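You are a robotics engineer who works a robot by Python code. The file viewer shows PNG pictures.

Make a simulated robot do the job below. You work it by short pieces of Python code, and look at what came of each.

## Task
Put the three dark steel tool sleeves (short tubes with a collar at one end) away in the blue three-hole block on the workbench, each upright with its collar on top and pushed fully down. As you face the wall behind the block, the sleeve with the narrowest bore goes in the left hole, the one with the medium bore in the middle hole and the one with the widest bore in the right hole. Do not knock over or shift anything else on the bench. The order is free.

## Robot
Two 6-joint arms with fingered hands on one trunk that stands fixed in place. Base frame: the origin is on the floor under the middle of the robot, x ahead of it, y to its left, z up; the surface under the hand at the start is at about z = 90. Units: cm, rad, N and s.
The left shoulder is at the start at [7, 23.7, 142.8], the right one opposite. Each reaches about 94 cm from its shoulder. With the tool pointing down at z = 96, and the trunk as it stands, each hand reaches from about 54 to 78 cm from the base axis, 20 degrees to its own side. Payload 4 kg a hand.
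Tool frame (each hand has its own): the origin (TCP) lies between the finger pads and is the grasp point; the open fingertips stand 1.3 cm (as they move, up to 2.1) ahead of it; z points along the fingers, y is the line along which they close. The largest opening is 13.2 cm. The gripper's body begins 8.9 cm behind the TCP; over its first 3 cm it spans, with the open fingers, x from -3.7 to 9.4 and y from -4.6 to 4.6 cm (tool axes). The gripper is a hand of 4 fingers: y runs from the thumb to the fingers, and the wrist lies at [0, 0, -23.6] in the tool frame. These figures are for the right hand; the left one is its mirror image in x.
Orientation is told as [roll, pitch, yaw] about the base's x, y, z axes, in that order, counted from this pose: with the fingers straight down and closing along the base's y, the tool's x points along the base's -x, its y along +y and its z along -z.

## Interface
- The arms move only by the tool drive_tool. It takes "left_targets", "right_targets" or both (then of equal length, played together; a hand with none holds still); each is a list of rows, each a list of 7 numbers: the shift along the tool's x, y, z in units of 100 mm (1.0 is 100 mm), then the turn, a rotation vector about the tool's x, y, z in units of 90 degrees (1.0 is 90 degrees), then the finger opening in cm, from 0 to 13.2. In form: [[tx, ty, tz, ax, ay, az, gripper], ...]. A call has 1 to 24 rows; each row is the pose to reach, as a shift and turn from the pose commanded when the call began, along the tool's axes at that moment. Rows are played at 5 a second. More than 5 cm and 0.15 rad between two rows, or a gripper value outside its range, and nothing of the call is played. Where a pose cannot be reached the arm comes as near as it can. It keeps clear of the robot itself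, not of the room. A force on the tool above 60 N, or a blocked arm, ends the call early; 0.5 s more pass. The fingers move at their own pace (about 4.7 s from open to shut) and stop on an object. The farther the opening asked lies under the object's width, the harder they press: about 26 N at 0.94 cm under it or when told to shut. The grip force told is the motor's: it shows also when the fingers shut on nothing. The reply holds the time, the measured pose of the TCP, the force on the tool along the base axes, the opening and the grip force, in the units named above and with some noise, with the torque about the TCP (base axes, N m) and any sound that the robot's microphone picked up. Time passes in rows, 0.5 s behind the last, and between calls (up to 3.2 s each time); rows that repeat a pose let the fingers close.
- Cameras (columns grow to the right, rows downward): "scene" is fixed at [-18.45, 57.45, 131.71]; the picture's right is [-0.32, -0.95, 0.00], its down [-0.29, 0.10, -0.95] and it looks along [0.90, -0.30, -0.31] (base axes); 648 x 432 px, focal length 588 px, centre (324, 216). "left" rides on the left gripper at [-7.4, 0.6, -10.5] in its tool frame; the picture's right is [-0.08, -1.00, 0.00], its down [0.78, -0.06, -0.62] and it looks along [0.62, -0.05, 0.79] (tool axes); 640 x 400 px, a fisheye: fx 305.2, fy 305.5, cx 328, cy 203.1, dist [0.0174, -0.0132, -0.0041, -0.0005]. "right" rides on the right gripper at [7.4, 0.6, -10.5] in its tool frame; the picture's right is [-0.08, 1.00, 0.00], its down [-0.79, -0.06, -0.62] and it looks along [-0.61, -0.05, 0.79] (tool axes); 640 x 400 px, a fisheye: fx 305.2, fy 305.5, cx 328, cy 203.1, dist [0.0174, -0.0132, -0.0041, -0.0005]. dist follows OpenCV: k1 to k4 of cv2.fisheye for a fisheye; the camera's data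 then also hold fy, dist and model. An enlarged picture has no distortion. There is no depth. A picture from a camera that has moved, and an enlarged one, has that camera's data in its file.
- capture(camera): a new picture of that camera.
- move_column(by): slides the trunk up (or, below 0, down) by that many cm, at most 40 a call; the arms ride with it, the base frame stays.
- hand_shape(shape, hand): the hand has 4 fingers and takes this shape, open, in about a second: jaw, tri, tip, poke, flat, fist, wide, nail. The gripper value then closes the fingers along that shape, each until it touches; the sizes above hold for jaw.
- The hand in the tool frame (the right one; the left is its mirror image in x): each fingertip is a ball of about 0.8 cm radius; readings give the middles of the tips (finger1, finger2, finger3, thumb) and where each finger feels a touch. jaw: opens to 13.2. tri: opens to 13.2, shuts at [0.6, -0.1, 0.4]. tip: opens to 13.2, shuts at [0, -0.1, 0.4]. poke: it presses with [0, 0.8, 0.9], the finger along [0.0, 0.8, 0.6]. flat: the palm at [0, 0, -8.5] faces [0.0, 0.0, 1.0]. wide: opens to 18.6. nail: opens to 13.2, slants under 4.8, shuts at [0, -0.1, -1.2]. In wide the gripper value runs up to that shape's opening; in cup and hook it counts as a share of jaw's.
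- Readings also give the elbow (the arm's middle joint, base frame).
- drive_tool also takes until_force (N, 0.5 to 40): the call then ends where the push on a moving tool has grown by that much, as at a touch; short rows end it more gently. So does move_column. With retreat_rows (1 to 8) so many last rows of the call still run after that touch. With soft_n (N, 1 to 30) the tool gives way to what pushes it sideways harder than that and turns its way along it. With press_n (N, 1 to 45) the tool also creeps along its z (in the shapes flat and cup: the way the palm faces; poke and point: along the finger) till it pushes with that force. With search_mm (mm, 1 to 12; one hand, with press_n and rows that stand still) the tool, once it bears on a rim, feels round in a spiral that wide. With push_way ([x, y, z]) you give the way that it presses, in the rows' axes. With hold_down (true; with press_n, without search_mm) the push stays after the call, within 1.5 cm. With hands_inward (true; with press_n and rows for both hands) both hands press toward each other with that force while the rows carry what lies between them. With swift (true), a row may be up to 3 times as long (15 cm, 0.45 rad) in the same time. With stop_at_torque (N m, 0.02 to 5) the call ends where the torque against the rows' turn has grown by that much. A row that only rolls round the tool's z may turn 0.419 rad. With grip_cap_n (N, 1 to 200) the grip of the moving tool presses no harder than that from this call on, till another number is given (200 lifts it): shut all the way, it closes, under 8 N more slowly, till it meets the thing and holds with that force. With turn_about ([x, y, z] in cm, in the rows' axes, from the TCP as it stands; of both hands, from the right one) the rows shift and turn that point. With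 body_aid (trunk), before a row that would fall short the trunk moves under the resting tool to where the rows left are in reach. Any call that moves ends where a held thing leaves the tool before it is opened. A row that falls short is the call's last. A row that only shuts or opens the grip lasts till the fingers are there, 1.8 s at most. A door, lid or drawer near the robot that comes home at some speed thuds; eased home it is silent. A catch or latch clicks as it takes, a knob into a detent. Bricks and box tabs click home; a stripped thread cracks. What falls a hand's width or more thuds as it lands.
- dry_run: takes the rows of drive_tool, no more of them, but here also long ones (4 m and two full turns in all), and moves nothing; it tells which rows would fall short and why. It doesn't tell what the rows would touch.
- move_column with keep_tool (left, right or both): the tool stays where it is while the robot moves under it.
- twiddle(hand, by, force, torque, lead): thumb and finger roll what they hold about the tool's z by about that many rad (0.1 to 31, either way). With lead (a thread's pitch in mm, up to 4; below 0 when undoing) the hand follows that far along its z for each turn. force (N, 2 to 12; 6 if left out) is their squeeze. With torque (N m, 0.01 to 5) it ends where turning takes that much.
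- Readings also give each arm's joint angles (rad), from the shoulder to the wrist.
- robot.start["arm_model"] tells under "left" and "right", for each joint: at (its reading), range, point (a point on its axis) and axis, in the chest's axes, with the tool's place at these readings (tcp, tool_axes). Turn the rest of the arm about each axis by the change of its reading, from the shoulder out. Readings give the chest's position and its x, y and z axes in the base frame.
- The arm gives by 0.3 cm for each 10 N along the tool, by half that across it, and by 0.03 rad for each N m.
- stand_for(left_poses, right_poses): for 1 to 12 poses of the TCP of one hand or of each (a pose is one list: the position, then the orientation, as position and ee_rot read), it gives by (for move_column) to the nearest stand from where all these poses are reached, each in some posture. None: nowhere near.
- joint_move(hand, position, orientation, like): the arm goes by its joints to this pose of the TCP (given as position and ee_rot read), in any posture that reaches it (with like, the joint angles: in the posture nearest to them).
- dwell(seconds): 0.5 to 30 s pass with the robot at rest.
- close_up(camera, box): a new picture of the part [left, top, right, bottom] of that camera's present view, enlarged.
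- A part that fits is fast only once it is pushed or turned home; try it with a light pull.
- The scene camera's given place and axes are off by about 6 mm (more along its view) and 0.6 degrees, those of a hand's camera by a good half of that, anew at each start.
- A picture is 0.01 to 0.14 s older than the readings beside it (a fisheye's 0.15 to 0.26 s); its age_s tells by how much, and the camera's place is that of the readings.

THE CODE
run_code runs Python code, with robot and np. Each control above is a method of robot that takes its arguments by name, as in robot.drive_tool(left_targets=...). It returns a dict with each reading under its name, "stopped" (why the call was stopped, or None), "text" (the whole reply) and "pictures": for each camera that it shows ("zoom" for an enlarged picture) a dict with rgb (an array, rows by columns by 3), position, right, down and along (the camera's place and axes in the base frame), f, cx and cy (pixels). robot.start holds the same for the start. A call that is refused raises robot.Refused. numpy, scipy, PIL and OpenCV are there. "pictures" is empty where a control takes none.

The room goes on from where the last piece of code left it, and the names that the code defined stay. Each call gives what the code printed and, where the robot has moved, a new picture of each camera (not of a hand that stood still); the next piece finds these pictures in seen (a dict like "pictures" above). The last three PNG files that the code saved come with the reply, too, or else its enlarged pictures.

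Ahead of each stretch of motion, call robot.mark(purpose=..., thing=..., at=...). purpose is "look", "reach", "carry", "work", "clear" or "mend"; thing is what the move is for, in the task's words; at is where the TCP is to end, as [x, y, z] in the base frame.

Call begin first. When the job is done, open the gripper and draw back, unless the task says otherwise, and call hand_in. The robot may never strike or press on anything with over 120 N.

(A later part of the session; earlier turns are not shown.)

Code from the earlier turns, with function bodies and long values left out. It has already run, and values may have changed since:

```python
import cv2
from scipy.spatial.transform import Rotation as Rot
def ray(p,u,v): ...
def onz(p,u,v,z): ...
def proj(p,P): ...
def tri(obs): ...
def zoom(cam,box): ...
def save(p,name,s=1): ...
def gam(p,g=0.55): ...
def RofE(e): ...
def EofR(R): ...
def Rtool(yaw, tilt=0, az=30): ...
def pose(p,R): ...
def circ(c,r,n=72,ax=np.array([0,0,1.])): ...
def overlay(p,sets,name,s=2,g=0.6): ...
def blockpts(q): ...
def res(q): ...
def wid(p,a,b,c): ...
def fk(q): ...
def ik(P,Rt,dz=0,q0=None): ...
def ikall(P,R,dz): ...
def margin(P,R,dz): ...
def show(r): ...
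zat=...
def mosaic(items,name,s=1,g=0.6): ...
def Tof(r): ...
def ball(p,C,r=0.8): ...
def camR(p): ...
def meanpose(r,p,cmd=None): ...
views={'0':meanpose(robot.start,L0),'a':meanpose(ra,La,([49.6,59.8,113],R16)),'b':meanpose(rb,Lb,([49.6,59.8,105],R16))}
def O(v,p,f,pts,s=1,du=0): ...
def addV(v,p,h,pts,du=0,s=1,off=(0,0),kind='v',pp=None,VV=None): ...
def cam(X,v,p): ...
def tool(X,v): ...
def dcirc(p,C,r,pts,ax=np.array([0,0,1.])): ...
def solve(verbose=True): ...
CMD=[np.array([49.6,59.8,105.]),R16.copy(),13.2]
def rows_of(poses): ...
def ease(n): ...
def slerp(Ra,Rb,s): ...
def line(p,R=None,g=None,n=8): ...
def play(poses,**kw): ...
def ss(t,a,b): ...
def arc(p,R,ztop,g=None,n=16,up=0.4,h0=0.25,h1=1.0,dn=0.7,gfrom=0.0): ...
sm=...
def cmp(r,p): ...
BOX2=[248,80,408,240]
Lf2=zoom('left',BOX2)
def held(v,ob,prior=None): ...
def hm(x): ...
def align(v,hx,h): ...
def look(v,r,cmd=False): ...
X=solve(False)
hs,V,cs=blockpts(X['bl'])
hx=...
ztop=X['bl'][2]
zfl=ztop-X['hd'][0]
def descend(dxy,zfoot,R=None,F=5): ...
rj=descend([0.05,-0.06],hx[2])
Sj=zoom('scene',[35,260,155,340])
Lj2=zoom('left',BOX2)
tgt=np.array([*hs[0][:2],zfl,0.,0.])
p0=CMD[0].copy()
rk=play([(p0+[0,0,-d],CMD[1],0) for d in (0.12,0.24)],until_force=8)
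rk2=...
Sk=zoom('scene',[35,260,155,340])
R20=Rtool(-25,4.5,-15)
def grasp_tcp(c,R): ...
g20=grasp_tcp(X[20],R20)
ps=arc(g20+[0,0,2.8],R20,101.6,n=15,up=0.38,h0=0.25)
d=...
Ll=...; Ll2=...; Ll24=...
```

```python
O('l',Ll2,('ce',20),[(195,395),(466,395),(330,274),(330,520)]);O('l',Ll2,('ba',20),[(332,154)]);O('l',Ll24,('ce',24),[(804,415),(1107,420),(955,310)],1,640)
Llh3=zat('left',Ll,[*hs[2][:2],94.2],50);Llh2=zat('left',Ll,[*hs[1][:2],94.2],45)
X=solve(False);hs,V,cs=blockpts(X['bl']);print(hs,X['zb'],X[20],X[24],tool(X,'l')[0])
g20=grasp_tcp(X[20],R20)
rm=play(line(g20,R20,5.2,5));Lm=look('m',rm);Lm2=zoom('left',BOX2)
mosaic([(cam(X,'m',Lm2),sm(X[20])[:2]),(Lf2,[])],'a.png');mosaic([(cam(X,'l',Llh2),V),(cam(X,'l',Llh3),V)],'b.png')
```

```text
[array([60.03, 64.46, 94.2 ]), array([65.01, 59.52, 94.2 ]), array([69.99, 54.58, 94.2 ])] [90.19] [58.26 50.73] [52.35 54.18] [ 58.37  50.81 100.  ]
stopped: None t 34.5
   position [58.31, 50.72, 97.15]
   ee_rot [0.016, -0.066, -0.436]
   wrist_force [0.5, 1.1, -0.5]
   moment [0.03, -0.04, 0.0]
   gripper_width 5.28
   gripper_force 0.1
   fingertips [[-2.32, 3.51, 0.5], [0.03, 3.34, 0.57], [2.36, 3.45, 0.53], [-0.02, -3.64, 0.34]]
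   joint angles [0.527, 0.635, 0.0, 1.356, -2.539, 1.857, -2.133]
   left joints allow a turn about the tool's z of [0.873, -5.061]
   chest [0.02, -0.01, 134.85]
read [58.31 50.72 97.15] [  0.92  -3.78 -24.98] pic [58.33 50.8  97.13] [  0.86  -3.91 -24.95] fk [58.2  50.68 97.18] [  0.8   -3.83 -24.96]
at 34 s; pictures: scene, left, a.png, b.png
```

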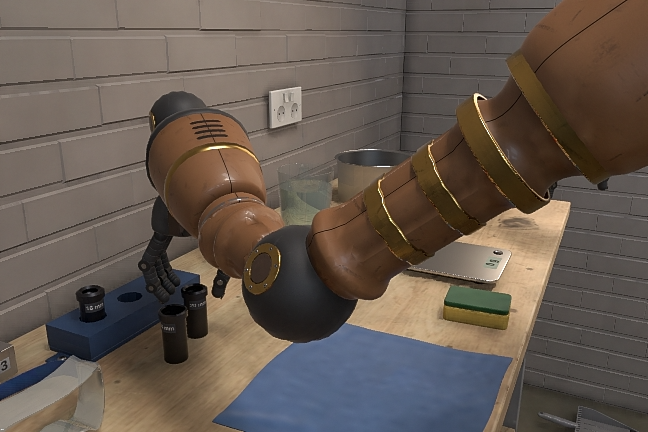

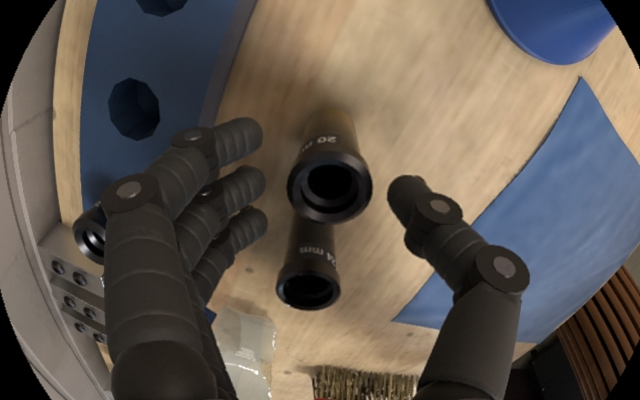

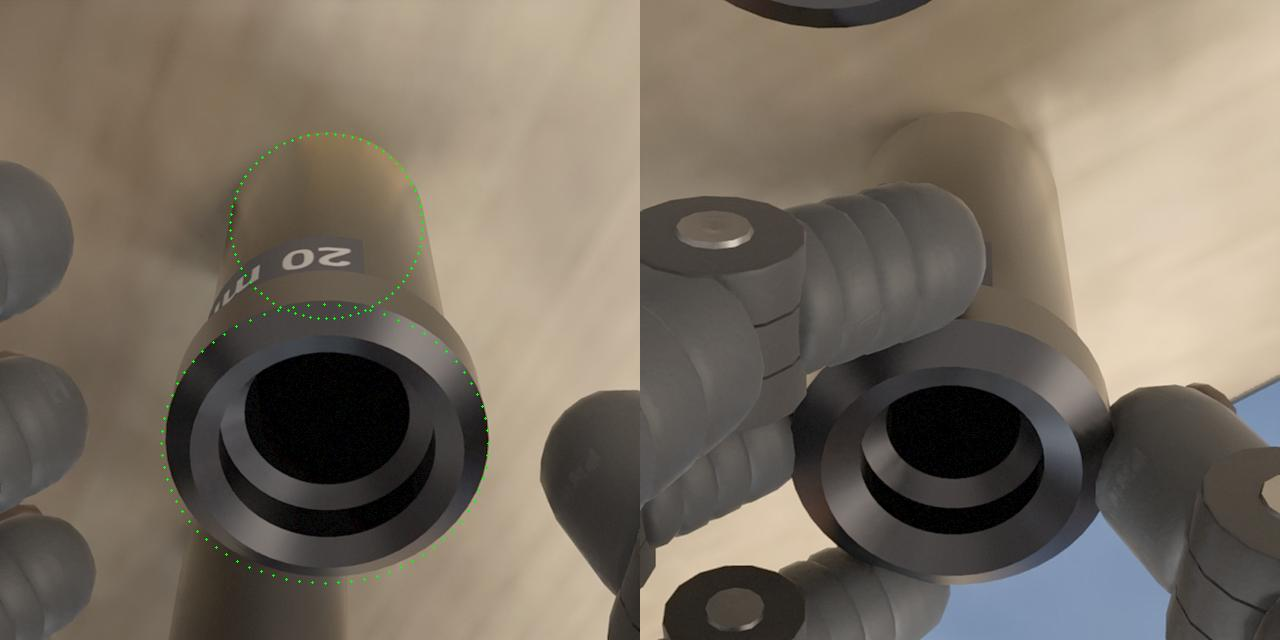

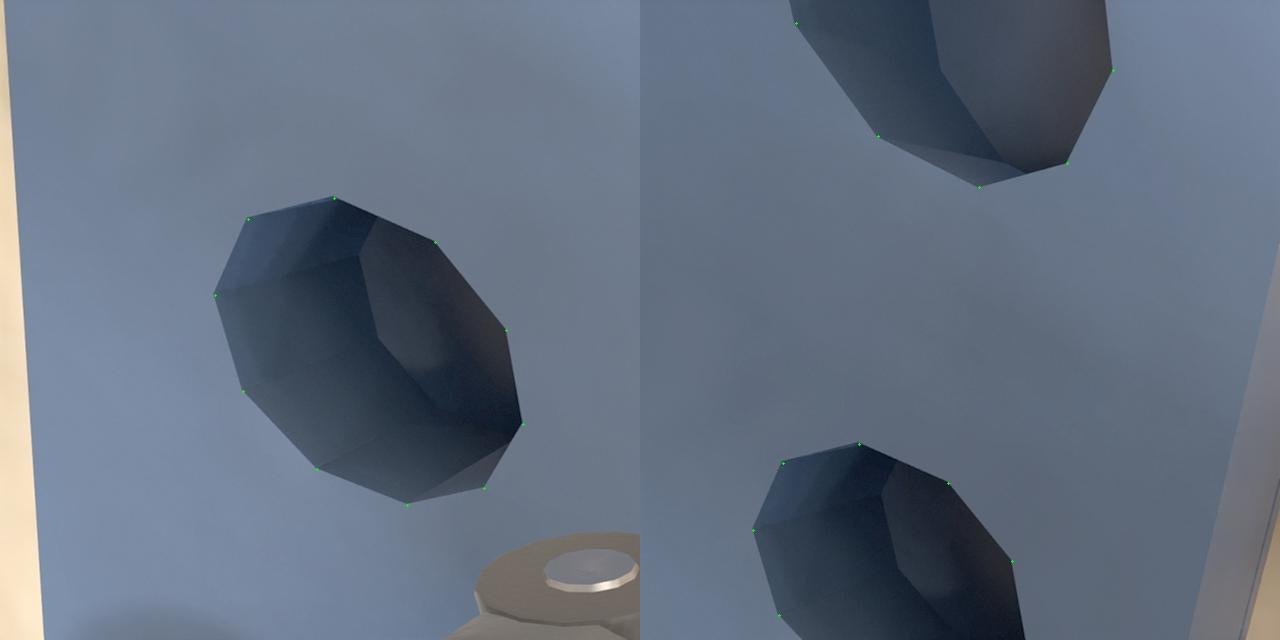

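```python
tp=CMD[0]+RofE([0,0,np.radians(-25)])@np.array([-0.15,-0.12,0])
rn=play([(tp,R20,4.4),(tp,R20,0),(tp,R20,0)],grip_cap_n=20);Ln=look('n',rn);Ln2=zoom('left',BOX2)
Sn=zoom('scene',[130,260,250,345])
mosaic([(cam(X,'n',Ln2),sm(X[20])[:2]),(cam(X,'s',Sn),sm(X[20])[:2])],'a.png')
```

```text
stopped: None t 37.7
   position [58.35, 50.53, 97.29]
   ee_rot [0.017, -0.068, -0.435]
   wrist_force [-0.6, -0.2, 0.2]
   moment [0.05, 0.0, 0.01]
   gripper_width 2.36
   gripper_force 15.9
   fingertips [[-2.36, 0.22, 0.35], [0.01, 2.46, 0.48], [2.22, 1.28, 0.54], [0.0, -2.47, 0.2]]
   joint angles [0.529, 0.63, 0.0, 1.358, -2.545, 1.859, -2.131]
   left_mean force [-0.32, 0.14, 0.21]
   left_touch [[-1.49, 0.5, 0.37], [0.05, 2.0, 0.56], [1.81, 1.02, 0.5], [0.16, -1.65, 0.35]]
   right_mean force [0.27, -0.11, -0.1]
   left joints allow a turn about the tool's z of [0.873, -5.061]
   chest [0.02, -0.02, 134.85]
read [58.35 50.53 97.29] [  0.97  -3.9  -24.92] pic [58.43 50.54 97.08] [  0.88  -3.92 -24.96] fk [58.31 50.48 97.22] [  0.9   -3.83 -24.94]
at 38 s; pictures: scene, left, a.png
```

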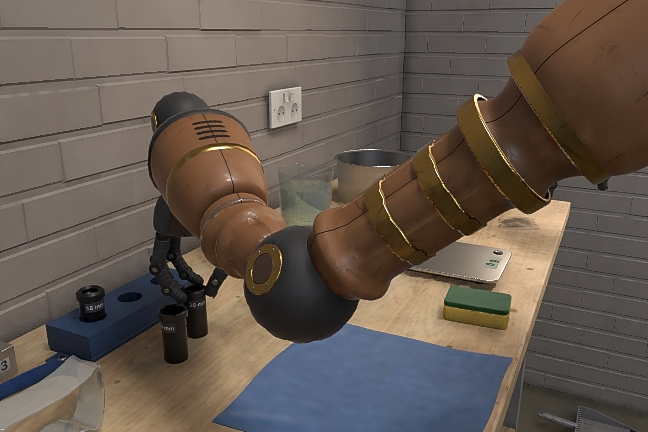

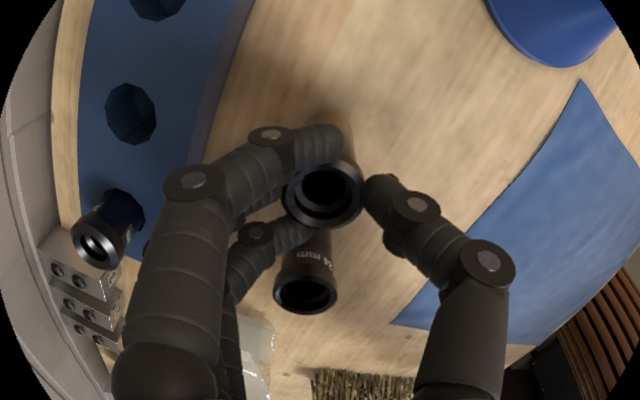

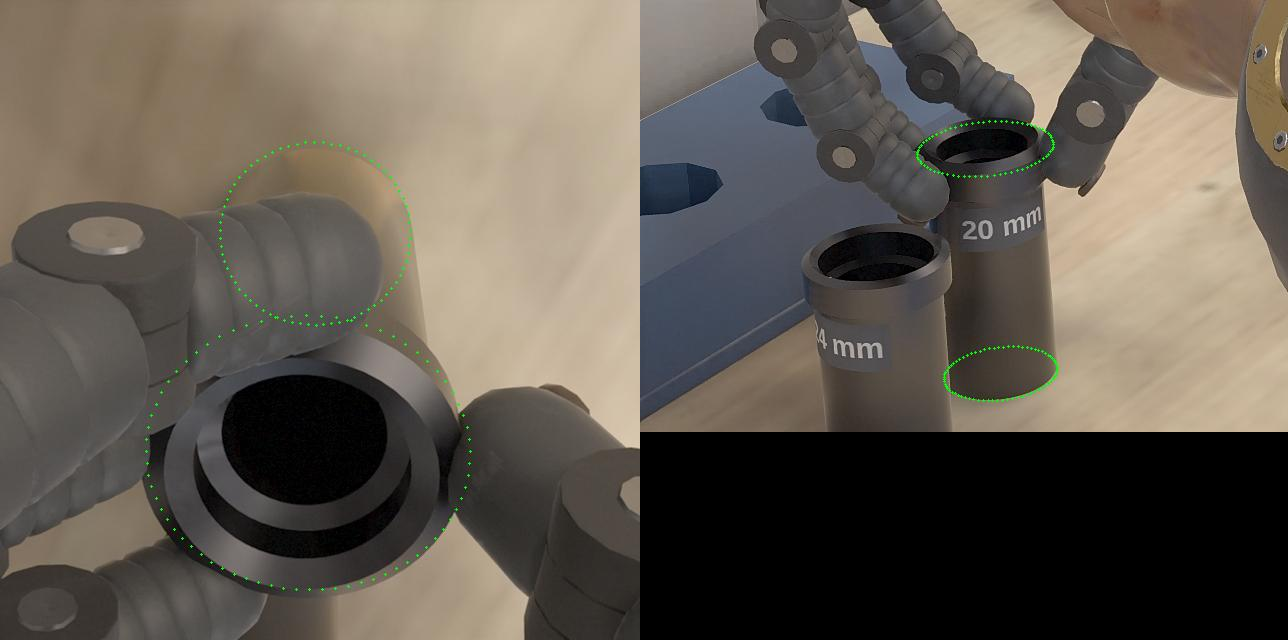

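```python
ztop=X['bl'][2];zfl=ztop-X['hd'][0];zb=X['zb'][0]
dest=CMD[0]+np.array([*(hs[1][:2]-X[20]),ztop+0.6-zb])
ps=arc(dest,R20,CMD[0][2]+ztop+1.3-zb,n=16,up=0.45,h0=0.2,h1=0.92,dn=0.65)
print([(round((118.9-p[0]-p[1])/1.414-1.6,1),round(p[2]-CMD[0][2]+zb-ztop,1)) for p,_,_ in ps])
d=robot.dry_run(left_targets=rows_of(ps));print(d['text'])
if d['text'].startswith('every row'):
    robot.mark(purpose='carry',thing='sleeve with the medium bore (20 mm) to the middle hole',at=[float(dest[0]),float(dest[1]),98.0])
    ro=play(ps);Lo=look('o',ro);print(CMD[0])
    So=zoom('scene',[70,240,190,320]);Lo2=zoom('left',BOX2);Loh3=zat('left',Lo,[*hs[2][:2],94.2],60)
    mosaic([(cam(X,'s',So),V)],'a.png',2,0.45);mosaic([(cam(X,'o',Lo2),V),(cam(X,'o',Loh3),V)],'b.png',1,0.5)
```

```text
[(np.float64(5.5), np.float64(-3.8)), (np.float64(5.5), np.float64(-3.1)), (np.float64(5.5), np.float64(-2.0)), (np.float64(5.4), np.float64(-0.9)), (np.float64(4.9), np.float64(0.2)), (np.float64(4.0), np.float64(0.9)), (np.float64(2.8), np.float64(1.3)), (np.float64(1.4), np.float64(1.3)), (np.float64(-0.0), np.float64(1.3)), (np.float64(-1.5), np.float64(1.3)), (np.float64(-2.9), np.float64(1.3)), (np.float64(-4.0), np.float64(1.2)), (np.float64(-4.9), np.float64(1.0)), (np.float64(-5.4), np.float64(0.8)), (np.float64(-5.5), np.float64(0.7)), (np.float64(-5.5), np.float64(0.6))]
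every row is in reach
left fingertips at the last pose, as now bent (base frame): [[67.3, 58.5, 101.6], [66.2, 61.5, 101.2], [63.5, 61.3, 101.1], [64.1, 57.1, 101.5]]
stopped: None t 41.2
   position [65.14, 59.39, 101.71]
   ee_rot [0.015, -0.068, -0.435]
   wrist_force [-0.1, -0.1, -2.7]
   moment [0.02, -0.01, -0.02]
   gripper_width 2.09
   gripper_force 19.9
   fingertips [[-2.33, 0.08, 0.4], [0.01, 2.6, 0.64], [2.28, 1.07, 0.52], [0.0, -2.32, 0.23]]
   joint angles [0.983, 0.602, 0.0, 0.724, -2.772, 1.726, -2.447]
   left_touch [[-1.6, 0.35, 0.41], [0.1, 1.97, 0.5], [1.8, 0.92, 0.45], [0.07, -1.61, 0.3]]
   left joints allow a turn about the tool's z of [0.524, -5.411]
   chest [0.06, 0.01, 134.85]
read [ 65.14  59.39 101.71] [  0.86  -3.9  -24.92] pic [ 65.18  59.3  101.64] [  0.84  -3.95 -24.95] fk [ 65.12  59.3  101.72] [  0.88  -3.85 -24.97]
[ 65.05  59.34 101.83]
at 41 s; pictures: scene, left, a.png, b.png
```

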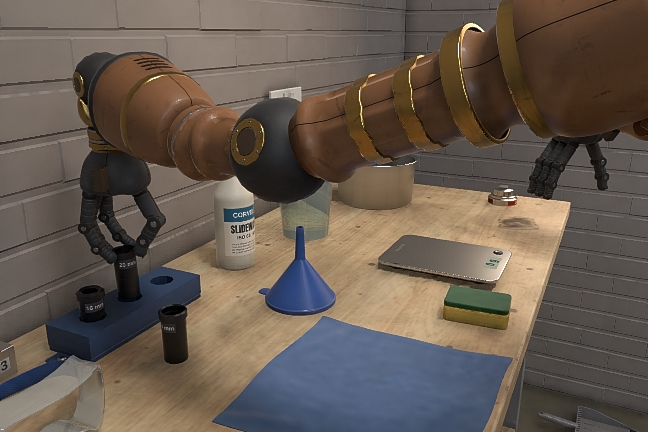

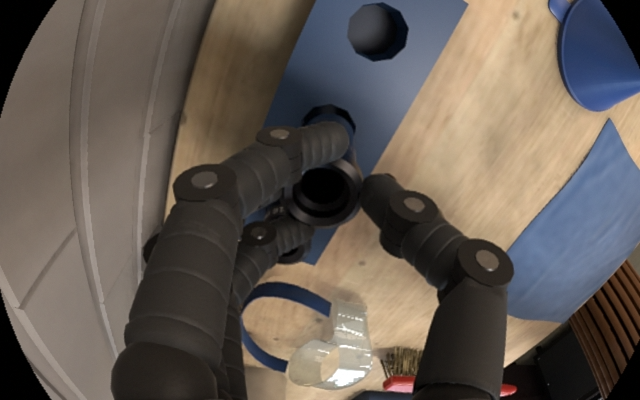

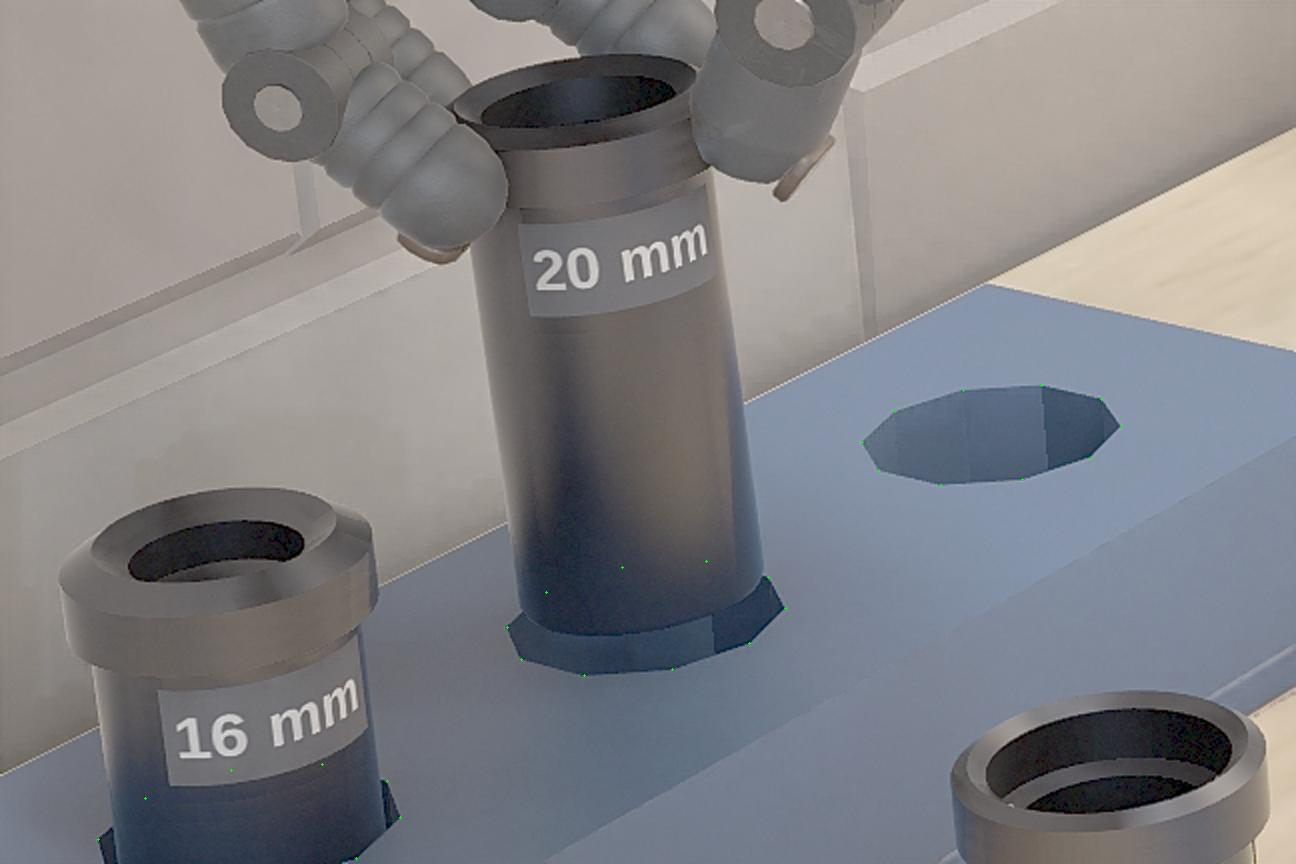

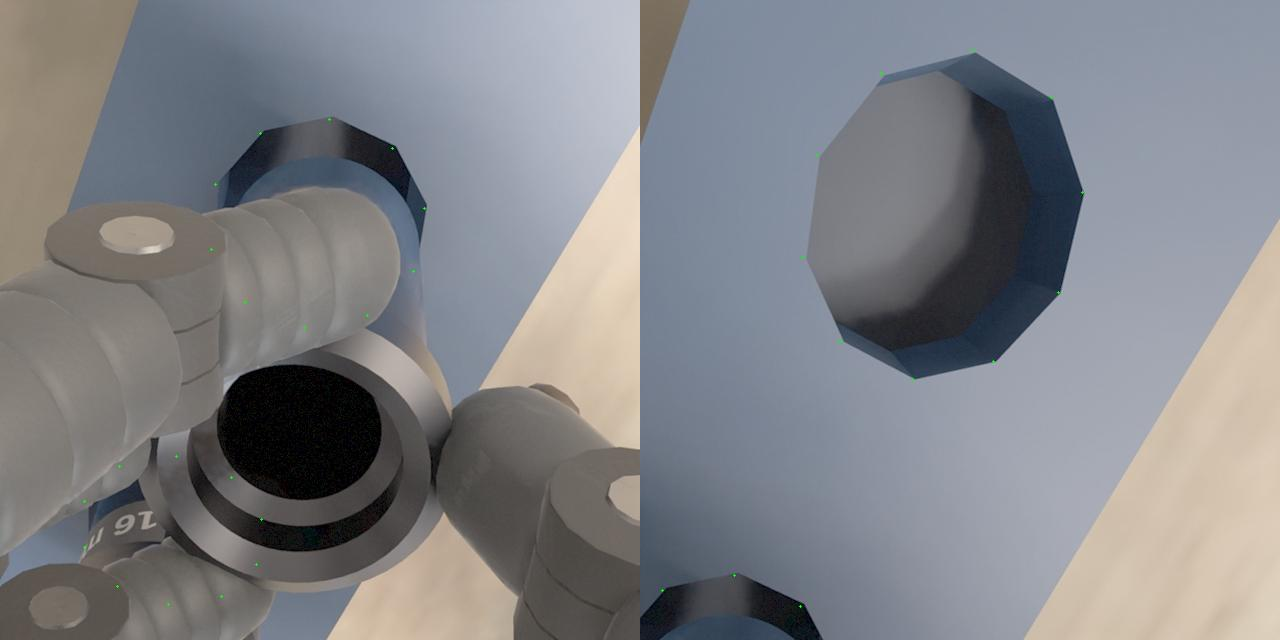

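```python
addV('o',Loh3,2,[(884,74),(976,52),(1053,99),(1084,193),(1061,292),(995,362),(916,379),(844,341),(806,258),(821,156)],640,pp=cam(X,'o',Loh3))
addV('o',Lo2,1,[(262,131),(331,117),(394,147),(426,208),(218,184)],pp=cam(X,'o',Lo2))
X=solve(False);hs,V,cs=blockpts(X['bl']);print(hs,X['zb'],X['hc'],X['vo'])
hx=held('o',[('o',Lo2,'ce',[(297,592),(139,465),(400,353),(420,545)]),('o',Lo2,'ba',[(322,157),(255,182),(392,184)]),('o',Lo2,'side',[(419,250),(426,335)]),
 ('s',So,'side',np.array([(518,590),(473,270),(761,550),(716,200)])/2),('s',So,'ba',np.array([(610,635),(700,618),(545,624)])/2),('s',So,'ce',np.array([(550,149)])/2),('s',So,'cb',np.array([(550,210)])/2)])
print(hs[1]-hx[:3])
mosaic([(cam(X,'o',Lo2),V+hm(hx)),(cam(X,'s',So),V+hm(hx))],'b.png',1,0.5)
```

```text
[array([60.04, 64.45, 94.2 ]), array([65.01, 59.51, 94.2 ]), array([69.98, 54.56, 94.2 ])] [90.19] [-0.02  0.03  0.05  0.   -0.   -0.  ] [ 0.01  0.02  0.04 -0.   -0.    0.  ]
foot [64.79 59.5  94.73] lean deg [2.35 1.68] res [-1.  -2.5 -1.9 -1.8 -1.5  0.7  0.3  0.2  0.9  1.1  0.9 -0.2  0.1 -0.1
 -0.3 -2.  -1.   0.5] tcp [ 65.17  59.37 101.72]
[ 0.22  0.01 -0.53]
at 41 s; pictures: b.png
```

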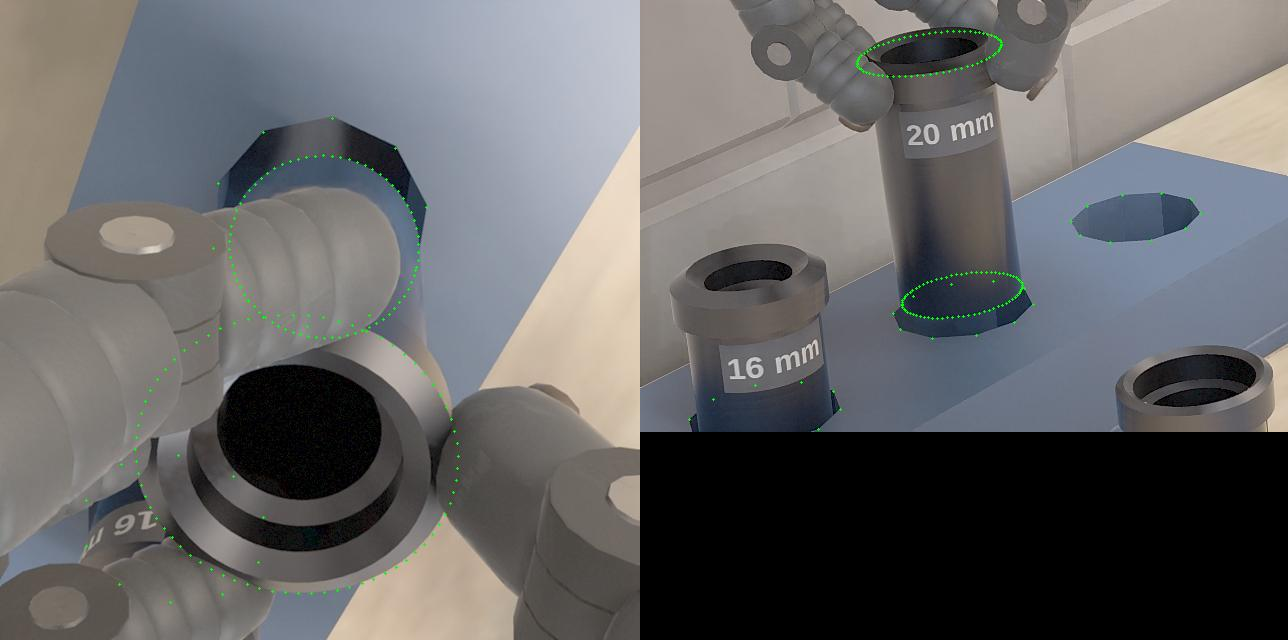

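```python
hx_o=hx.copy()
rp=play(line(CMD[0]+[0.21,0.01,-0.28],n=2));Lp=look('p',rp)
Sp=zoom('scene',[70,240,190,320]);Lp2=zoom('left',BOX2);Lph3=zat('left',Lp,[*hs[2][:2],94.2],60)
def autoV(v,p,h,ids=None,win=14):
    # find the hole's corners near their predicted places
    pr=proj(cam(X,v,p),V[h]);g=cv2.GaussianBlur(gam(p,0.5)[:,:,2].astype(np.float32),(0,0),1.2)
    gx=cv2.Sobel(g,cv2.CV_32F,1,0);gy=cv2.Sobel(g,cv2.CV_32F,0,1);c=pr.mean(0)
    from scipy.ndimage import map_coordinates as mc
    lines={}
    for i in range(10):
        a,b=pr[i],pr[(i+1)%10];t=(b-a)/np.linalg.norm(b-a);n=np.array([t[1],-t[0]]);n*=np.sign(n@(a-c));pts=[]
        for s_ in np.linspace(.25,.75,11):
            o=np.arange(-win,win,.25);q=a+(b-a)*s_+np.outer(o,n)
            if q.min()<2 or q.max()>637: continue
            e=mc(gx,q.T[::-1],order=1)*n[0]+mc(gy,q.T[::-1],order=1)*n[1]
            if e.max()>25: pts.append(q[np.argmax(e)])
        if len(pts)>=9:
            pts=np.array(pts);m=pts.mean(0);u,sv,vt=np.linalg.svd(pts-m)
            if sv[1]<1.6 and abs(vt[0]@t)>0.997: lines[i]=(vt[1],vt[1]@m)
    out=[]
    for i in range(10):
        if i in lines and (i-1)%10 in lines and (ids is None or i in ids):
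            uv=np.linalg.solve([lines[i][0],lines[(i-1)%10][0]],[lines[i][1],lines[(i-1)%10][1]]);O(v,p,('v',h,i),uv);out.append((i,(uv-pr[i]).round(1)))
    print(out)
autoV('p',Lph3,2);autoV('p',Lp2,1)
X=solve(False);hs,V,cs=blockpts(X['bl'])
def carry(hx,v0,v1):
    t0,R0=tool(X,v0);t1,R1=tool(X,v1);Q=R1@R0.T;ax=Q@np.array([hx[3],hx[4],1]);return np.r_[t1+Q@(hx[:3]-t0),ax[:2]/ax[2]]
hx=carry(hx_o,'o','p');print(hx[:3],np.degrees(hx[3:]),hs[1]-hx[:3])
mosaic([(cam(X,'p',Lp2),V+hm(hx))],'b.png',1.5,0.5);mosaic([(cam(X,'s',Sp),V+hm(hx))],'a.png',2,0.45)
```

```text
stopped: None t 41.9
   position [65.3, 59.34, 101.37]
   ee_rot [0.017, -0.068, -0.435]
   wrist_force [0.6, -0.1, -2.0]
   moment [0.03, 0.02, 0.0]
   gripper_width 2.1
   gripper_force 19.6
   fingertips [[-2.33, 0.08, 0.4], [0.01, 2.6, 0.64], [2.28, 1.07, 0.52], [0.0, -2.32, 0.23]]
   joint angles [0.984, 0.6, 0.0, 0.717, -2.773, 1.721, -2.447]
   left_touch [[-1.74, 0.42, 0.34], [0.12, 1.99, 0.48], [1.75, 0.93, 0.55], [0.06, -1.65, 0.3]]
   left joints allow a turn about the tool's z of [0.524, -5.411]
   chest [0.11, 0.06, 134.78]
read [ 65.3   59.34 101.37] [  0.97  -3.9  -24.92] pic [ 65.32  59.28 101.36] [  0.86  -3.91 -25.01] fk [ 65.21  59.29 101.43] [  0.79  -3.85 -24.91]
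[(0, array([ 2.6, -4.6])), (1, array([ 3. , -3.8])), (2, array([ 2.4, -3.5])), (3, array([ 2.3, -3.3])), (4, array([ 1.8, -3.2])), (5, array([ 1.1, -3.6])), (6, array([ 1.3, -4.1])), (7, array([ 1.7, -4.7])), (8, array([ 2.4, -4.4])), (9, array([ 2.4, -4.1]))]
[(3, array([ 1.3, -6.6])), (4, array([ 2.3, -5.9])), (5, array([ 2. , -7.6]))]
[64.91 59.5  94.51] [2.37 1.6 ] [ 0.12  0.01 -0.31]
at 42 s; pictures: scene, b.png, a.png
```

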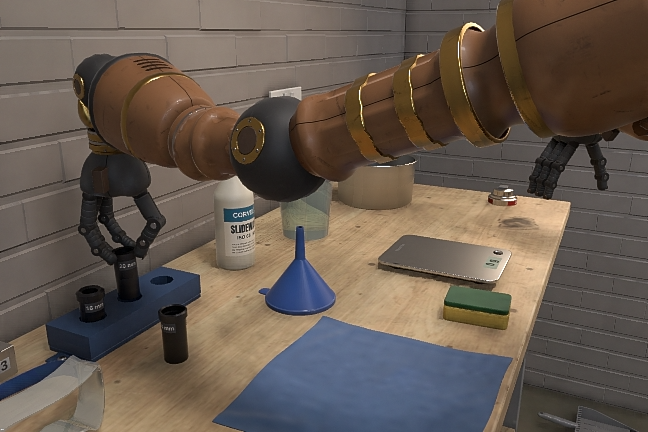

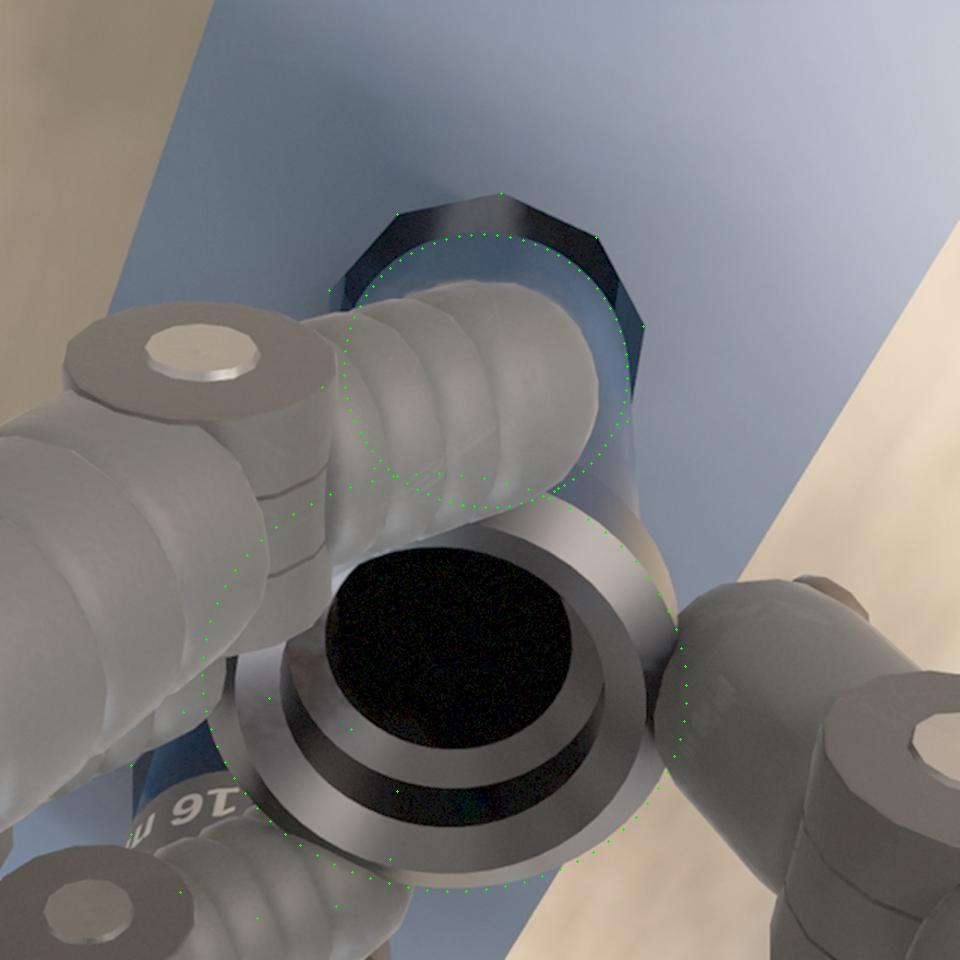

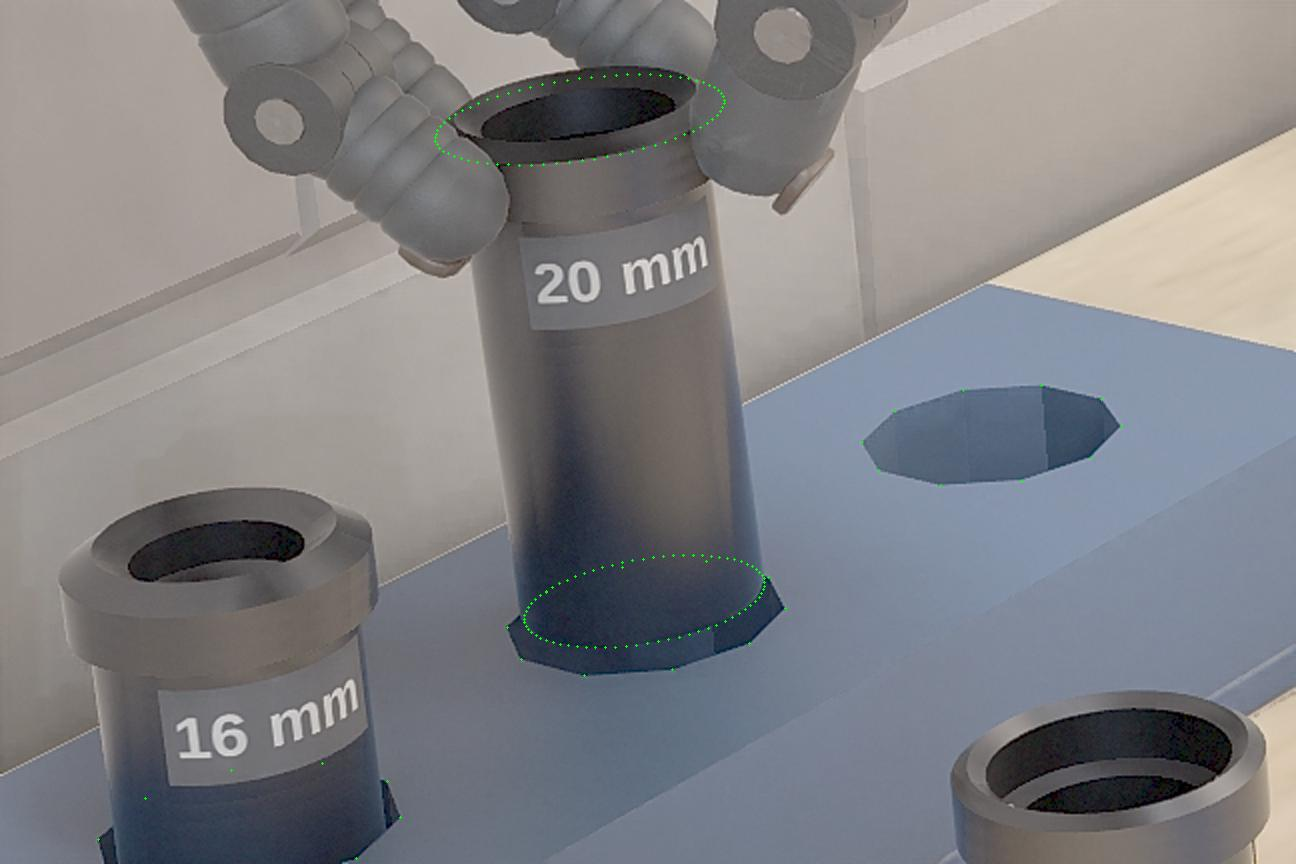

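```python
def insert(hx,dxy,F=6,frac=0.85):
    p0=CMD[0].copy();R=CMD[1].copy();ax=np.array([hx[3],hx[4],1]);ax/=np.linalg.norm(ax);w=np.cross(ax,[0,0,1])*frac;off=ax*7.0
    zs=np.r_[np.arange(hx[2]-0.08,ztop-0.35,-0.17),np.linspace(ztop-0.6,zfl+0.5,6),zfl+0.25,zfl+0.05,zfl-0.12,zfl-0.27,zfl-0.4,zfl-0.52];ps=[]
    for z in zs:
        Q=Rot.from_rotvec(w*ss(ztop-z,0.4,2.4)).as_matrix()
        ps.append((p0+[dxy[0],dxy[1],z-hx[2]]+Q@off-off,Q@R,0))
    d=robot.dry_run(left_targets=rows_of(ps));print(d['text'])
    if d['text'].startswith('every row'): return play(ps,until_force=F)
robot.mark(purpose='work',thing='push the 20 mm sleeve down into the middle hole',at=[65.1,59.2,98.0])
rq=insert(hx,[0.13,-0.02])
Sq=zoom('scene',[70,240,190,320]);tgt=np.array([*hs[1][:2],zfl,0.,0.])
mosaic([(cam(X,'s',Sq),V+hm(tgt))],'a.png',2,0.45)
```

```text
every row is in reach
left fingertips at the last pose, as now bent (base frame): [[67.3, 58.3, 97.3], [66.3, 61.5, 97.0], [63.6, 61.1, 96.8], [64.2, 57.1, 97.1]]
stopped: stopped in row 16 (left hand): the force on the tool changed by as much as was asked; the commanded pose now lies on the row's line, as far along as the tool got t 45.8
   position [65.09, 59.22, 98.03]
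   ee_rot [0.052, -0.095, -0.438]
   wrist_force [-0.2, -0.2, -0.5]
   moment [0.0, 0.02, -0.02]
   gripper_width 2.1
   gripper_force 20.4
   fingertips [[-2.28, 0.24, 0.33], [-0.02, 2.51, 0.53], [2.34, 0.94, 0.46], [0.0, -2.32, 0.23]]
   joint angles [0.885, 0.602, 0.0, 0.778, -2.73, 1.641, -2.424]
   left_touch [[-1.7, 0.46, 0.4], [-0.08, 2.03, 0.54], [1.82, 0.77, 0.48], [-0.06, -1.63, 0.36]]
   left joints allow a turn about the tool's z of [0.524, -5.411]
   stopped in row 16 (left hand) the force on the tool changed by as much as was asked; the commanded pose now lies on the row's line, as far along as the tool got
   chest [0.0, -0.05, 134.85]
at 46 s; pictures: scene, left, a.png
```

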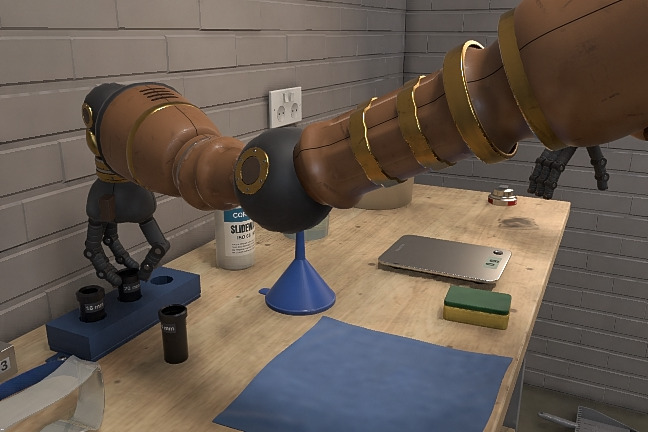

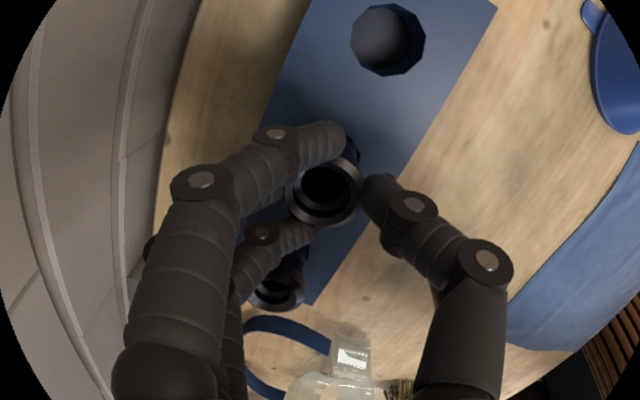

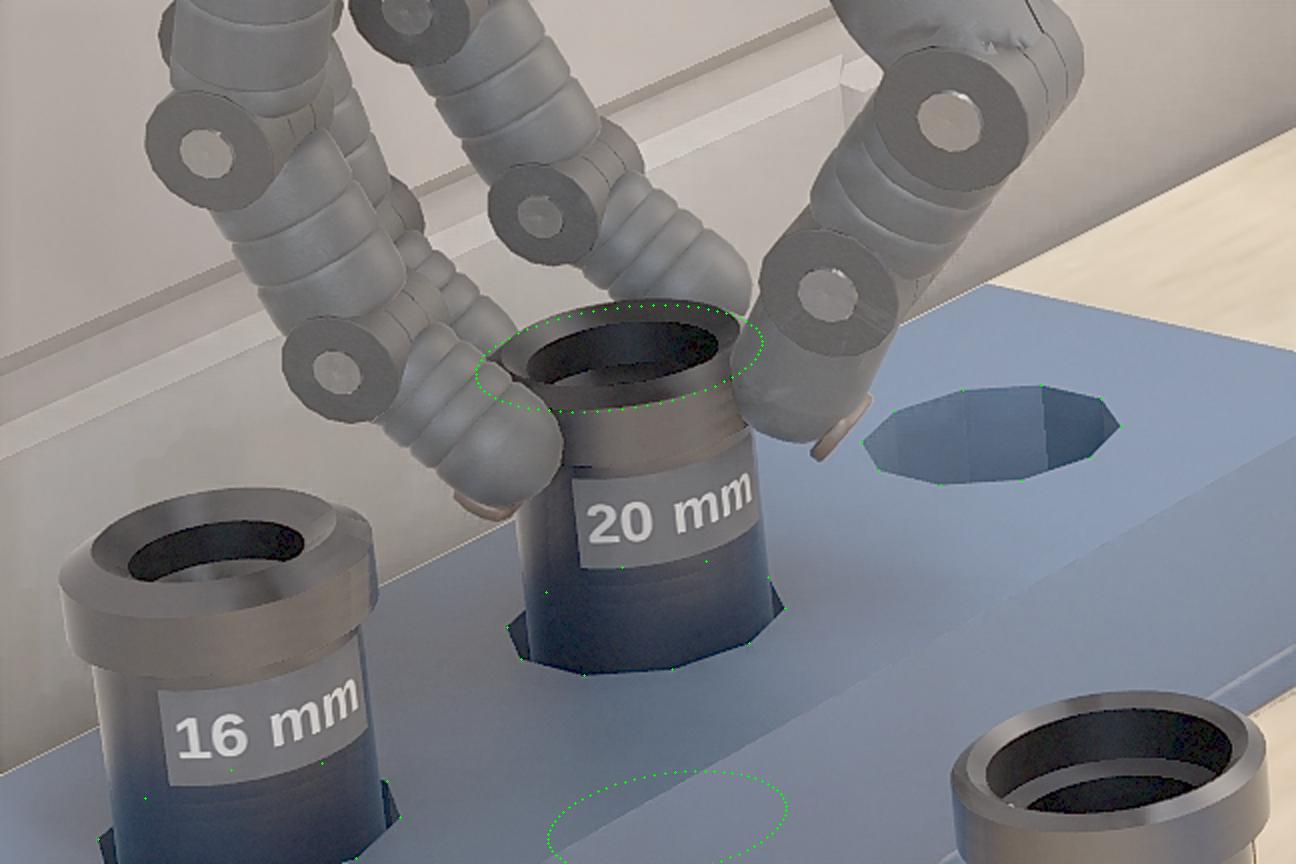

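```python
Lq=look('q',rq);CMD[0],CMD[1]=views['q']
robot.mark(purpose='clear',thing='20 mm sleeve in the middle hole',at=[float(x) for x in CMD[0]])
rr_=play([(CMD[0],CMD[1],5.2),(CMD[0],CMD[1],5.2)]);Lr=look('r',rr_)
for t in (6,7,8,9):
    for az in (-10,5,20):
        R=Rtool(-25,t,az);ms=[margin(P,R,-8) for P in ([*X[24],97.2],[*X[24],102.5],[*hs[2][:2],102.3],[*hs[2][:2],97.6])]
        print(t,az,[round(float(m[0]),3) for m in ms],ms[3][1])
Lr24=zat('left',Lr,[*X[24],95],55)
mosaic([(cam(X,'r',Lr24),sm(X[24])[:2])],'a.png')
```

```text
read [65.09 59.22 98.03] [  2.98  -5.44 -25.1 ] pic [65.24 58.99 98.13] [  3.01  -5.64 -25.25] fk [65.05 59.09 98.1 ] [  2.98  -5.51 -25.13]
stopped: None t 47.4
   position [65.26, 59.25, 97.9]
   ee_rot [0.052, -0.095, -0.438]
   wrist_force [0.5, 0.6, 0.2]
   moment [0.0, -0.01, -0.04]
   gripper_width 5.17
   gripper_force 0.1
   fingertips [[-2.31, 3.39, 0.42], [-0.03, 3.42, 0.49], [2.27, 3.44, 0.53], [-0.04, -3.62, 0.45]]
   joint angles [0.885, 0.6, 0.0, 0.777, -2.731, 1.639, -2.424]
   left_mean force [-0.42, -0.29, 0.27]
   right_mean force [0.01, 0.12, -0.08]
   left joints allow a turn about the tool's z of [0.524, -5.411]
   chest [0.03, -0.03, 134.85]
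read [65.26 59.25 97.9 ] [  2.98  -5.44 -25.1 ] pic [65.23 59.22 97.91] [  3.03  -5.53 -25.11] fk [65.14 59.01 98.  ] [  2.98  -5.53 -25.19]
6 -10 [0.276, 0.185, 0.004, -0.023] [ 1.08  0.48  0.    0.49 -2.86  1.53 -2.43]
6 5 [0.271, 0.178, -0.249, -0.281] [ 1.03  0.48  0.    0.57 -2.86  1.55 -2.41]
6 20 [0.255, 0.16, -0.74, -0.751] [ 0.99  0.48  0.    0.64 -2.86  1.57 -2.39]
7 -10 [0.304, 0.215, 0.028, 0.024] [ 1.05  0.49  0.    0.53 -2.84  1.53 -2.42]
7 5 [0.297, 0.207, 0.005, 0.003] [ 1.02  0.48  0.    0.59 -2.86  1.55 -2.4 ]
7 20 [0.277, 0.184, -0.508, -0.513] [ 0.98  0.48  0.    0.66 -2.86  1.57 -2.38]
8 -10 [0.332, 0.246, 0.051, 0.049] [ 1.02  0.5   0.    0.58 -2.81  1.54 -2.42]
8 5 [0.324, 0.236, 0.023, 0.023] [ 0.99  0.49  0.    0.64 -2.84  1.55 -2.39]
8 20 [0.3, 0.209, -0.283, -0.284] [ 0.97  0.48  0.    0.69 -2.86  1.56 -2.38]
9 -10 [0.361, 0.278, 0.074, 0.072] [ 1.    0.5   0.    0.62 -2.79  1.54 -2.41]
9 5 [0.351, 0.266, 0.041, 0.041] [ 0.97  0.49  0.    0.68 -2.82  1.55 -2.39]
9 20 [0.324, 0.234, -0.065, -0.064] [ 0.95  0.48  0.    0.71 -2.86  1.56 -2.37]
at 47 s; pictures: scene, left, a.png
```

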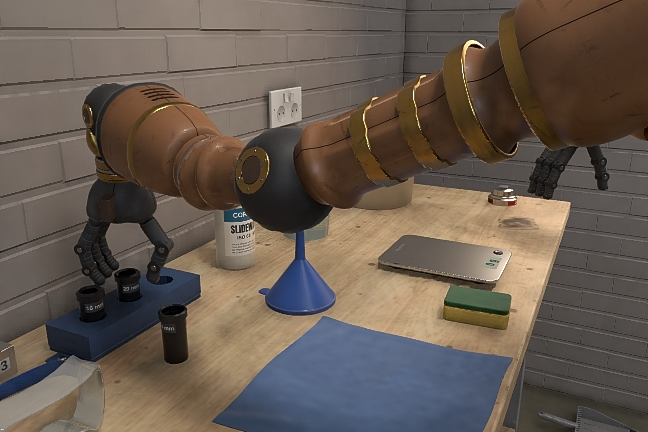

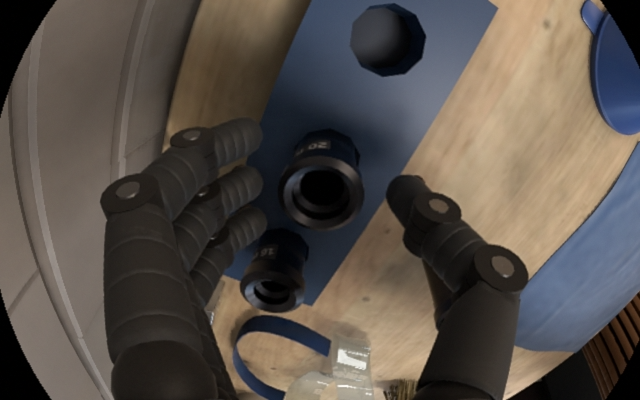

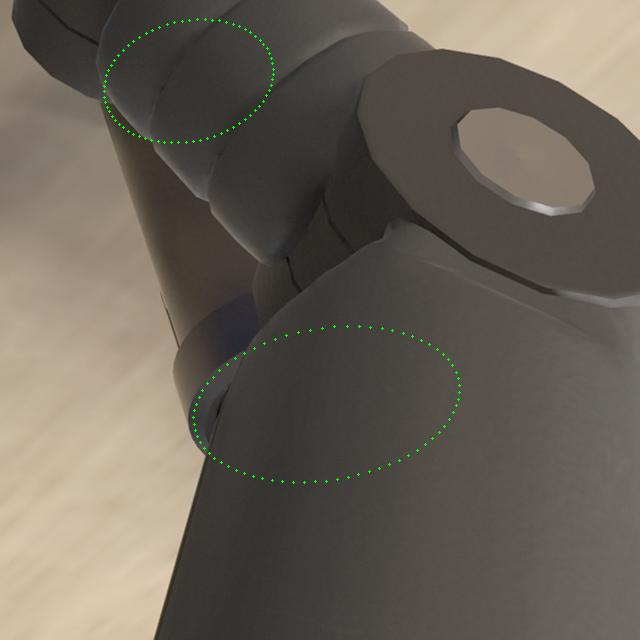

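```python
CMD[0]=np.array([65.15,59.15,98.0]);CMD[1]=RofE(np.radians([3.0,-5.7,-25.13]))
R24=Rtool(-42,8.5,-12)
print([(round(float(m[0]),3),m[1]) for m in [margin(P,R24,-8) for P in ([*X[24],97.2],[*hs[2][:2],102.3],[*hs[2][:2],97.6])]])
def grasp_tcp(c,R): return np.array([*c,X['zb'][0]+X['sl'][0]-0.68])-R@np.array([0.03,0.06,0.43])
g24=grasp_tcp(X[24],R24)
ps=arc(g24+[0,0,2.9],R24,101.9,n=15,up=0.38,h0=0.25)
d=robot.dry_run(left_targets=rows_of(ps+[(g24,R24,5.2),(g24+[0,0,5.2],R24,5.2),(np.array([*hs[2][:2],102.3]),R24,5.2),(np.array([*hs[2][:2],97.5]),R24,5.2)]));print(d['text'])
if d['text'].startswith('every row'):
    robot.mark(purpose='reach',thing='sleeve with the widest bore (24 mm)',at=[float(x) for x in g24])
    rt=play(ps);Lt=look('t',rt);print(CMD[0],np.degrees(EofR(CMD[1])))
    Lt2=zoom('left',[248,65,408,225]);Ltc=zat('left',Lt,cs[1],50)
    mosaic([(cam(X,'t',Lt2),sm(X[24])[:2]),(cam(X,'t',Ltc),[cs])],'a.png')
```

```text
[(0.346, array([ 0.24,  0.92,  0.  ,  1.56, -2.19,  1.66, -2.31])), (0.065, array([ 1.03,  0.51,  0.  ,  0.69, -2.8 ,  1.65, -2.69])), (0.063, array([ 1.01,  0.5 ,  0.  ,  0.59, -2.8 ,  1.54, -2.71]))]
every row is in reach
left fingertips at the last pose, as now bent (base frame): [[74.0, 55.5, 97.4], [72.3, 57.0, 97.1], [70.6, 58.6, 96.8], [67.6, 51.8, 96.7]]
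stopped: None t 50.7
   position [52.16, 54.26, 100.04]
   ee_rot [0.075, -0.119, -0.734]
   wrist_force [0.2, 0.5, -0.1]
   moment [0.0, 0.01, -0.02]
   gripper_width 5.17
   gripper_force 0.1
   fingertips [[-2.31, 3.39, 0.42], [-0.03, 3.42, 0.49], [2.27, 3.44, 0.53], [-0.04, -3.62, 0.45]]
   joint angles [0.271, 0.951, 0.0, 1.593, -2.164, 1.716, -2.278]
   left joints allow a turn about the tool's z of [0.698, -5.236]
   chest [0.01, -0.03, 134.85]
read [ 52.16  54.26 100.04] [  4.3   -6.82 -42.06] pic [52.18 54.31 99.94] [  4.29  -6.8  -42.15] fk [ 52.14  54.18 100.09] [  4.29  -6.81 -42.11]
[ 52.28  54.12 100.1 ] [  4.27  -7.35 -42.27]
at 51 s; pictures: scene, left, a.png
```

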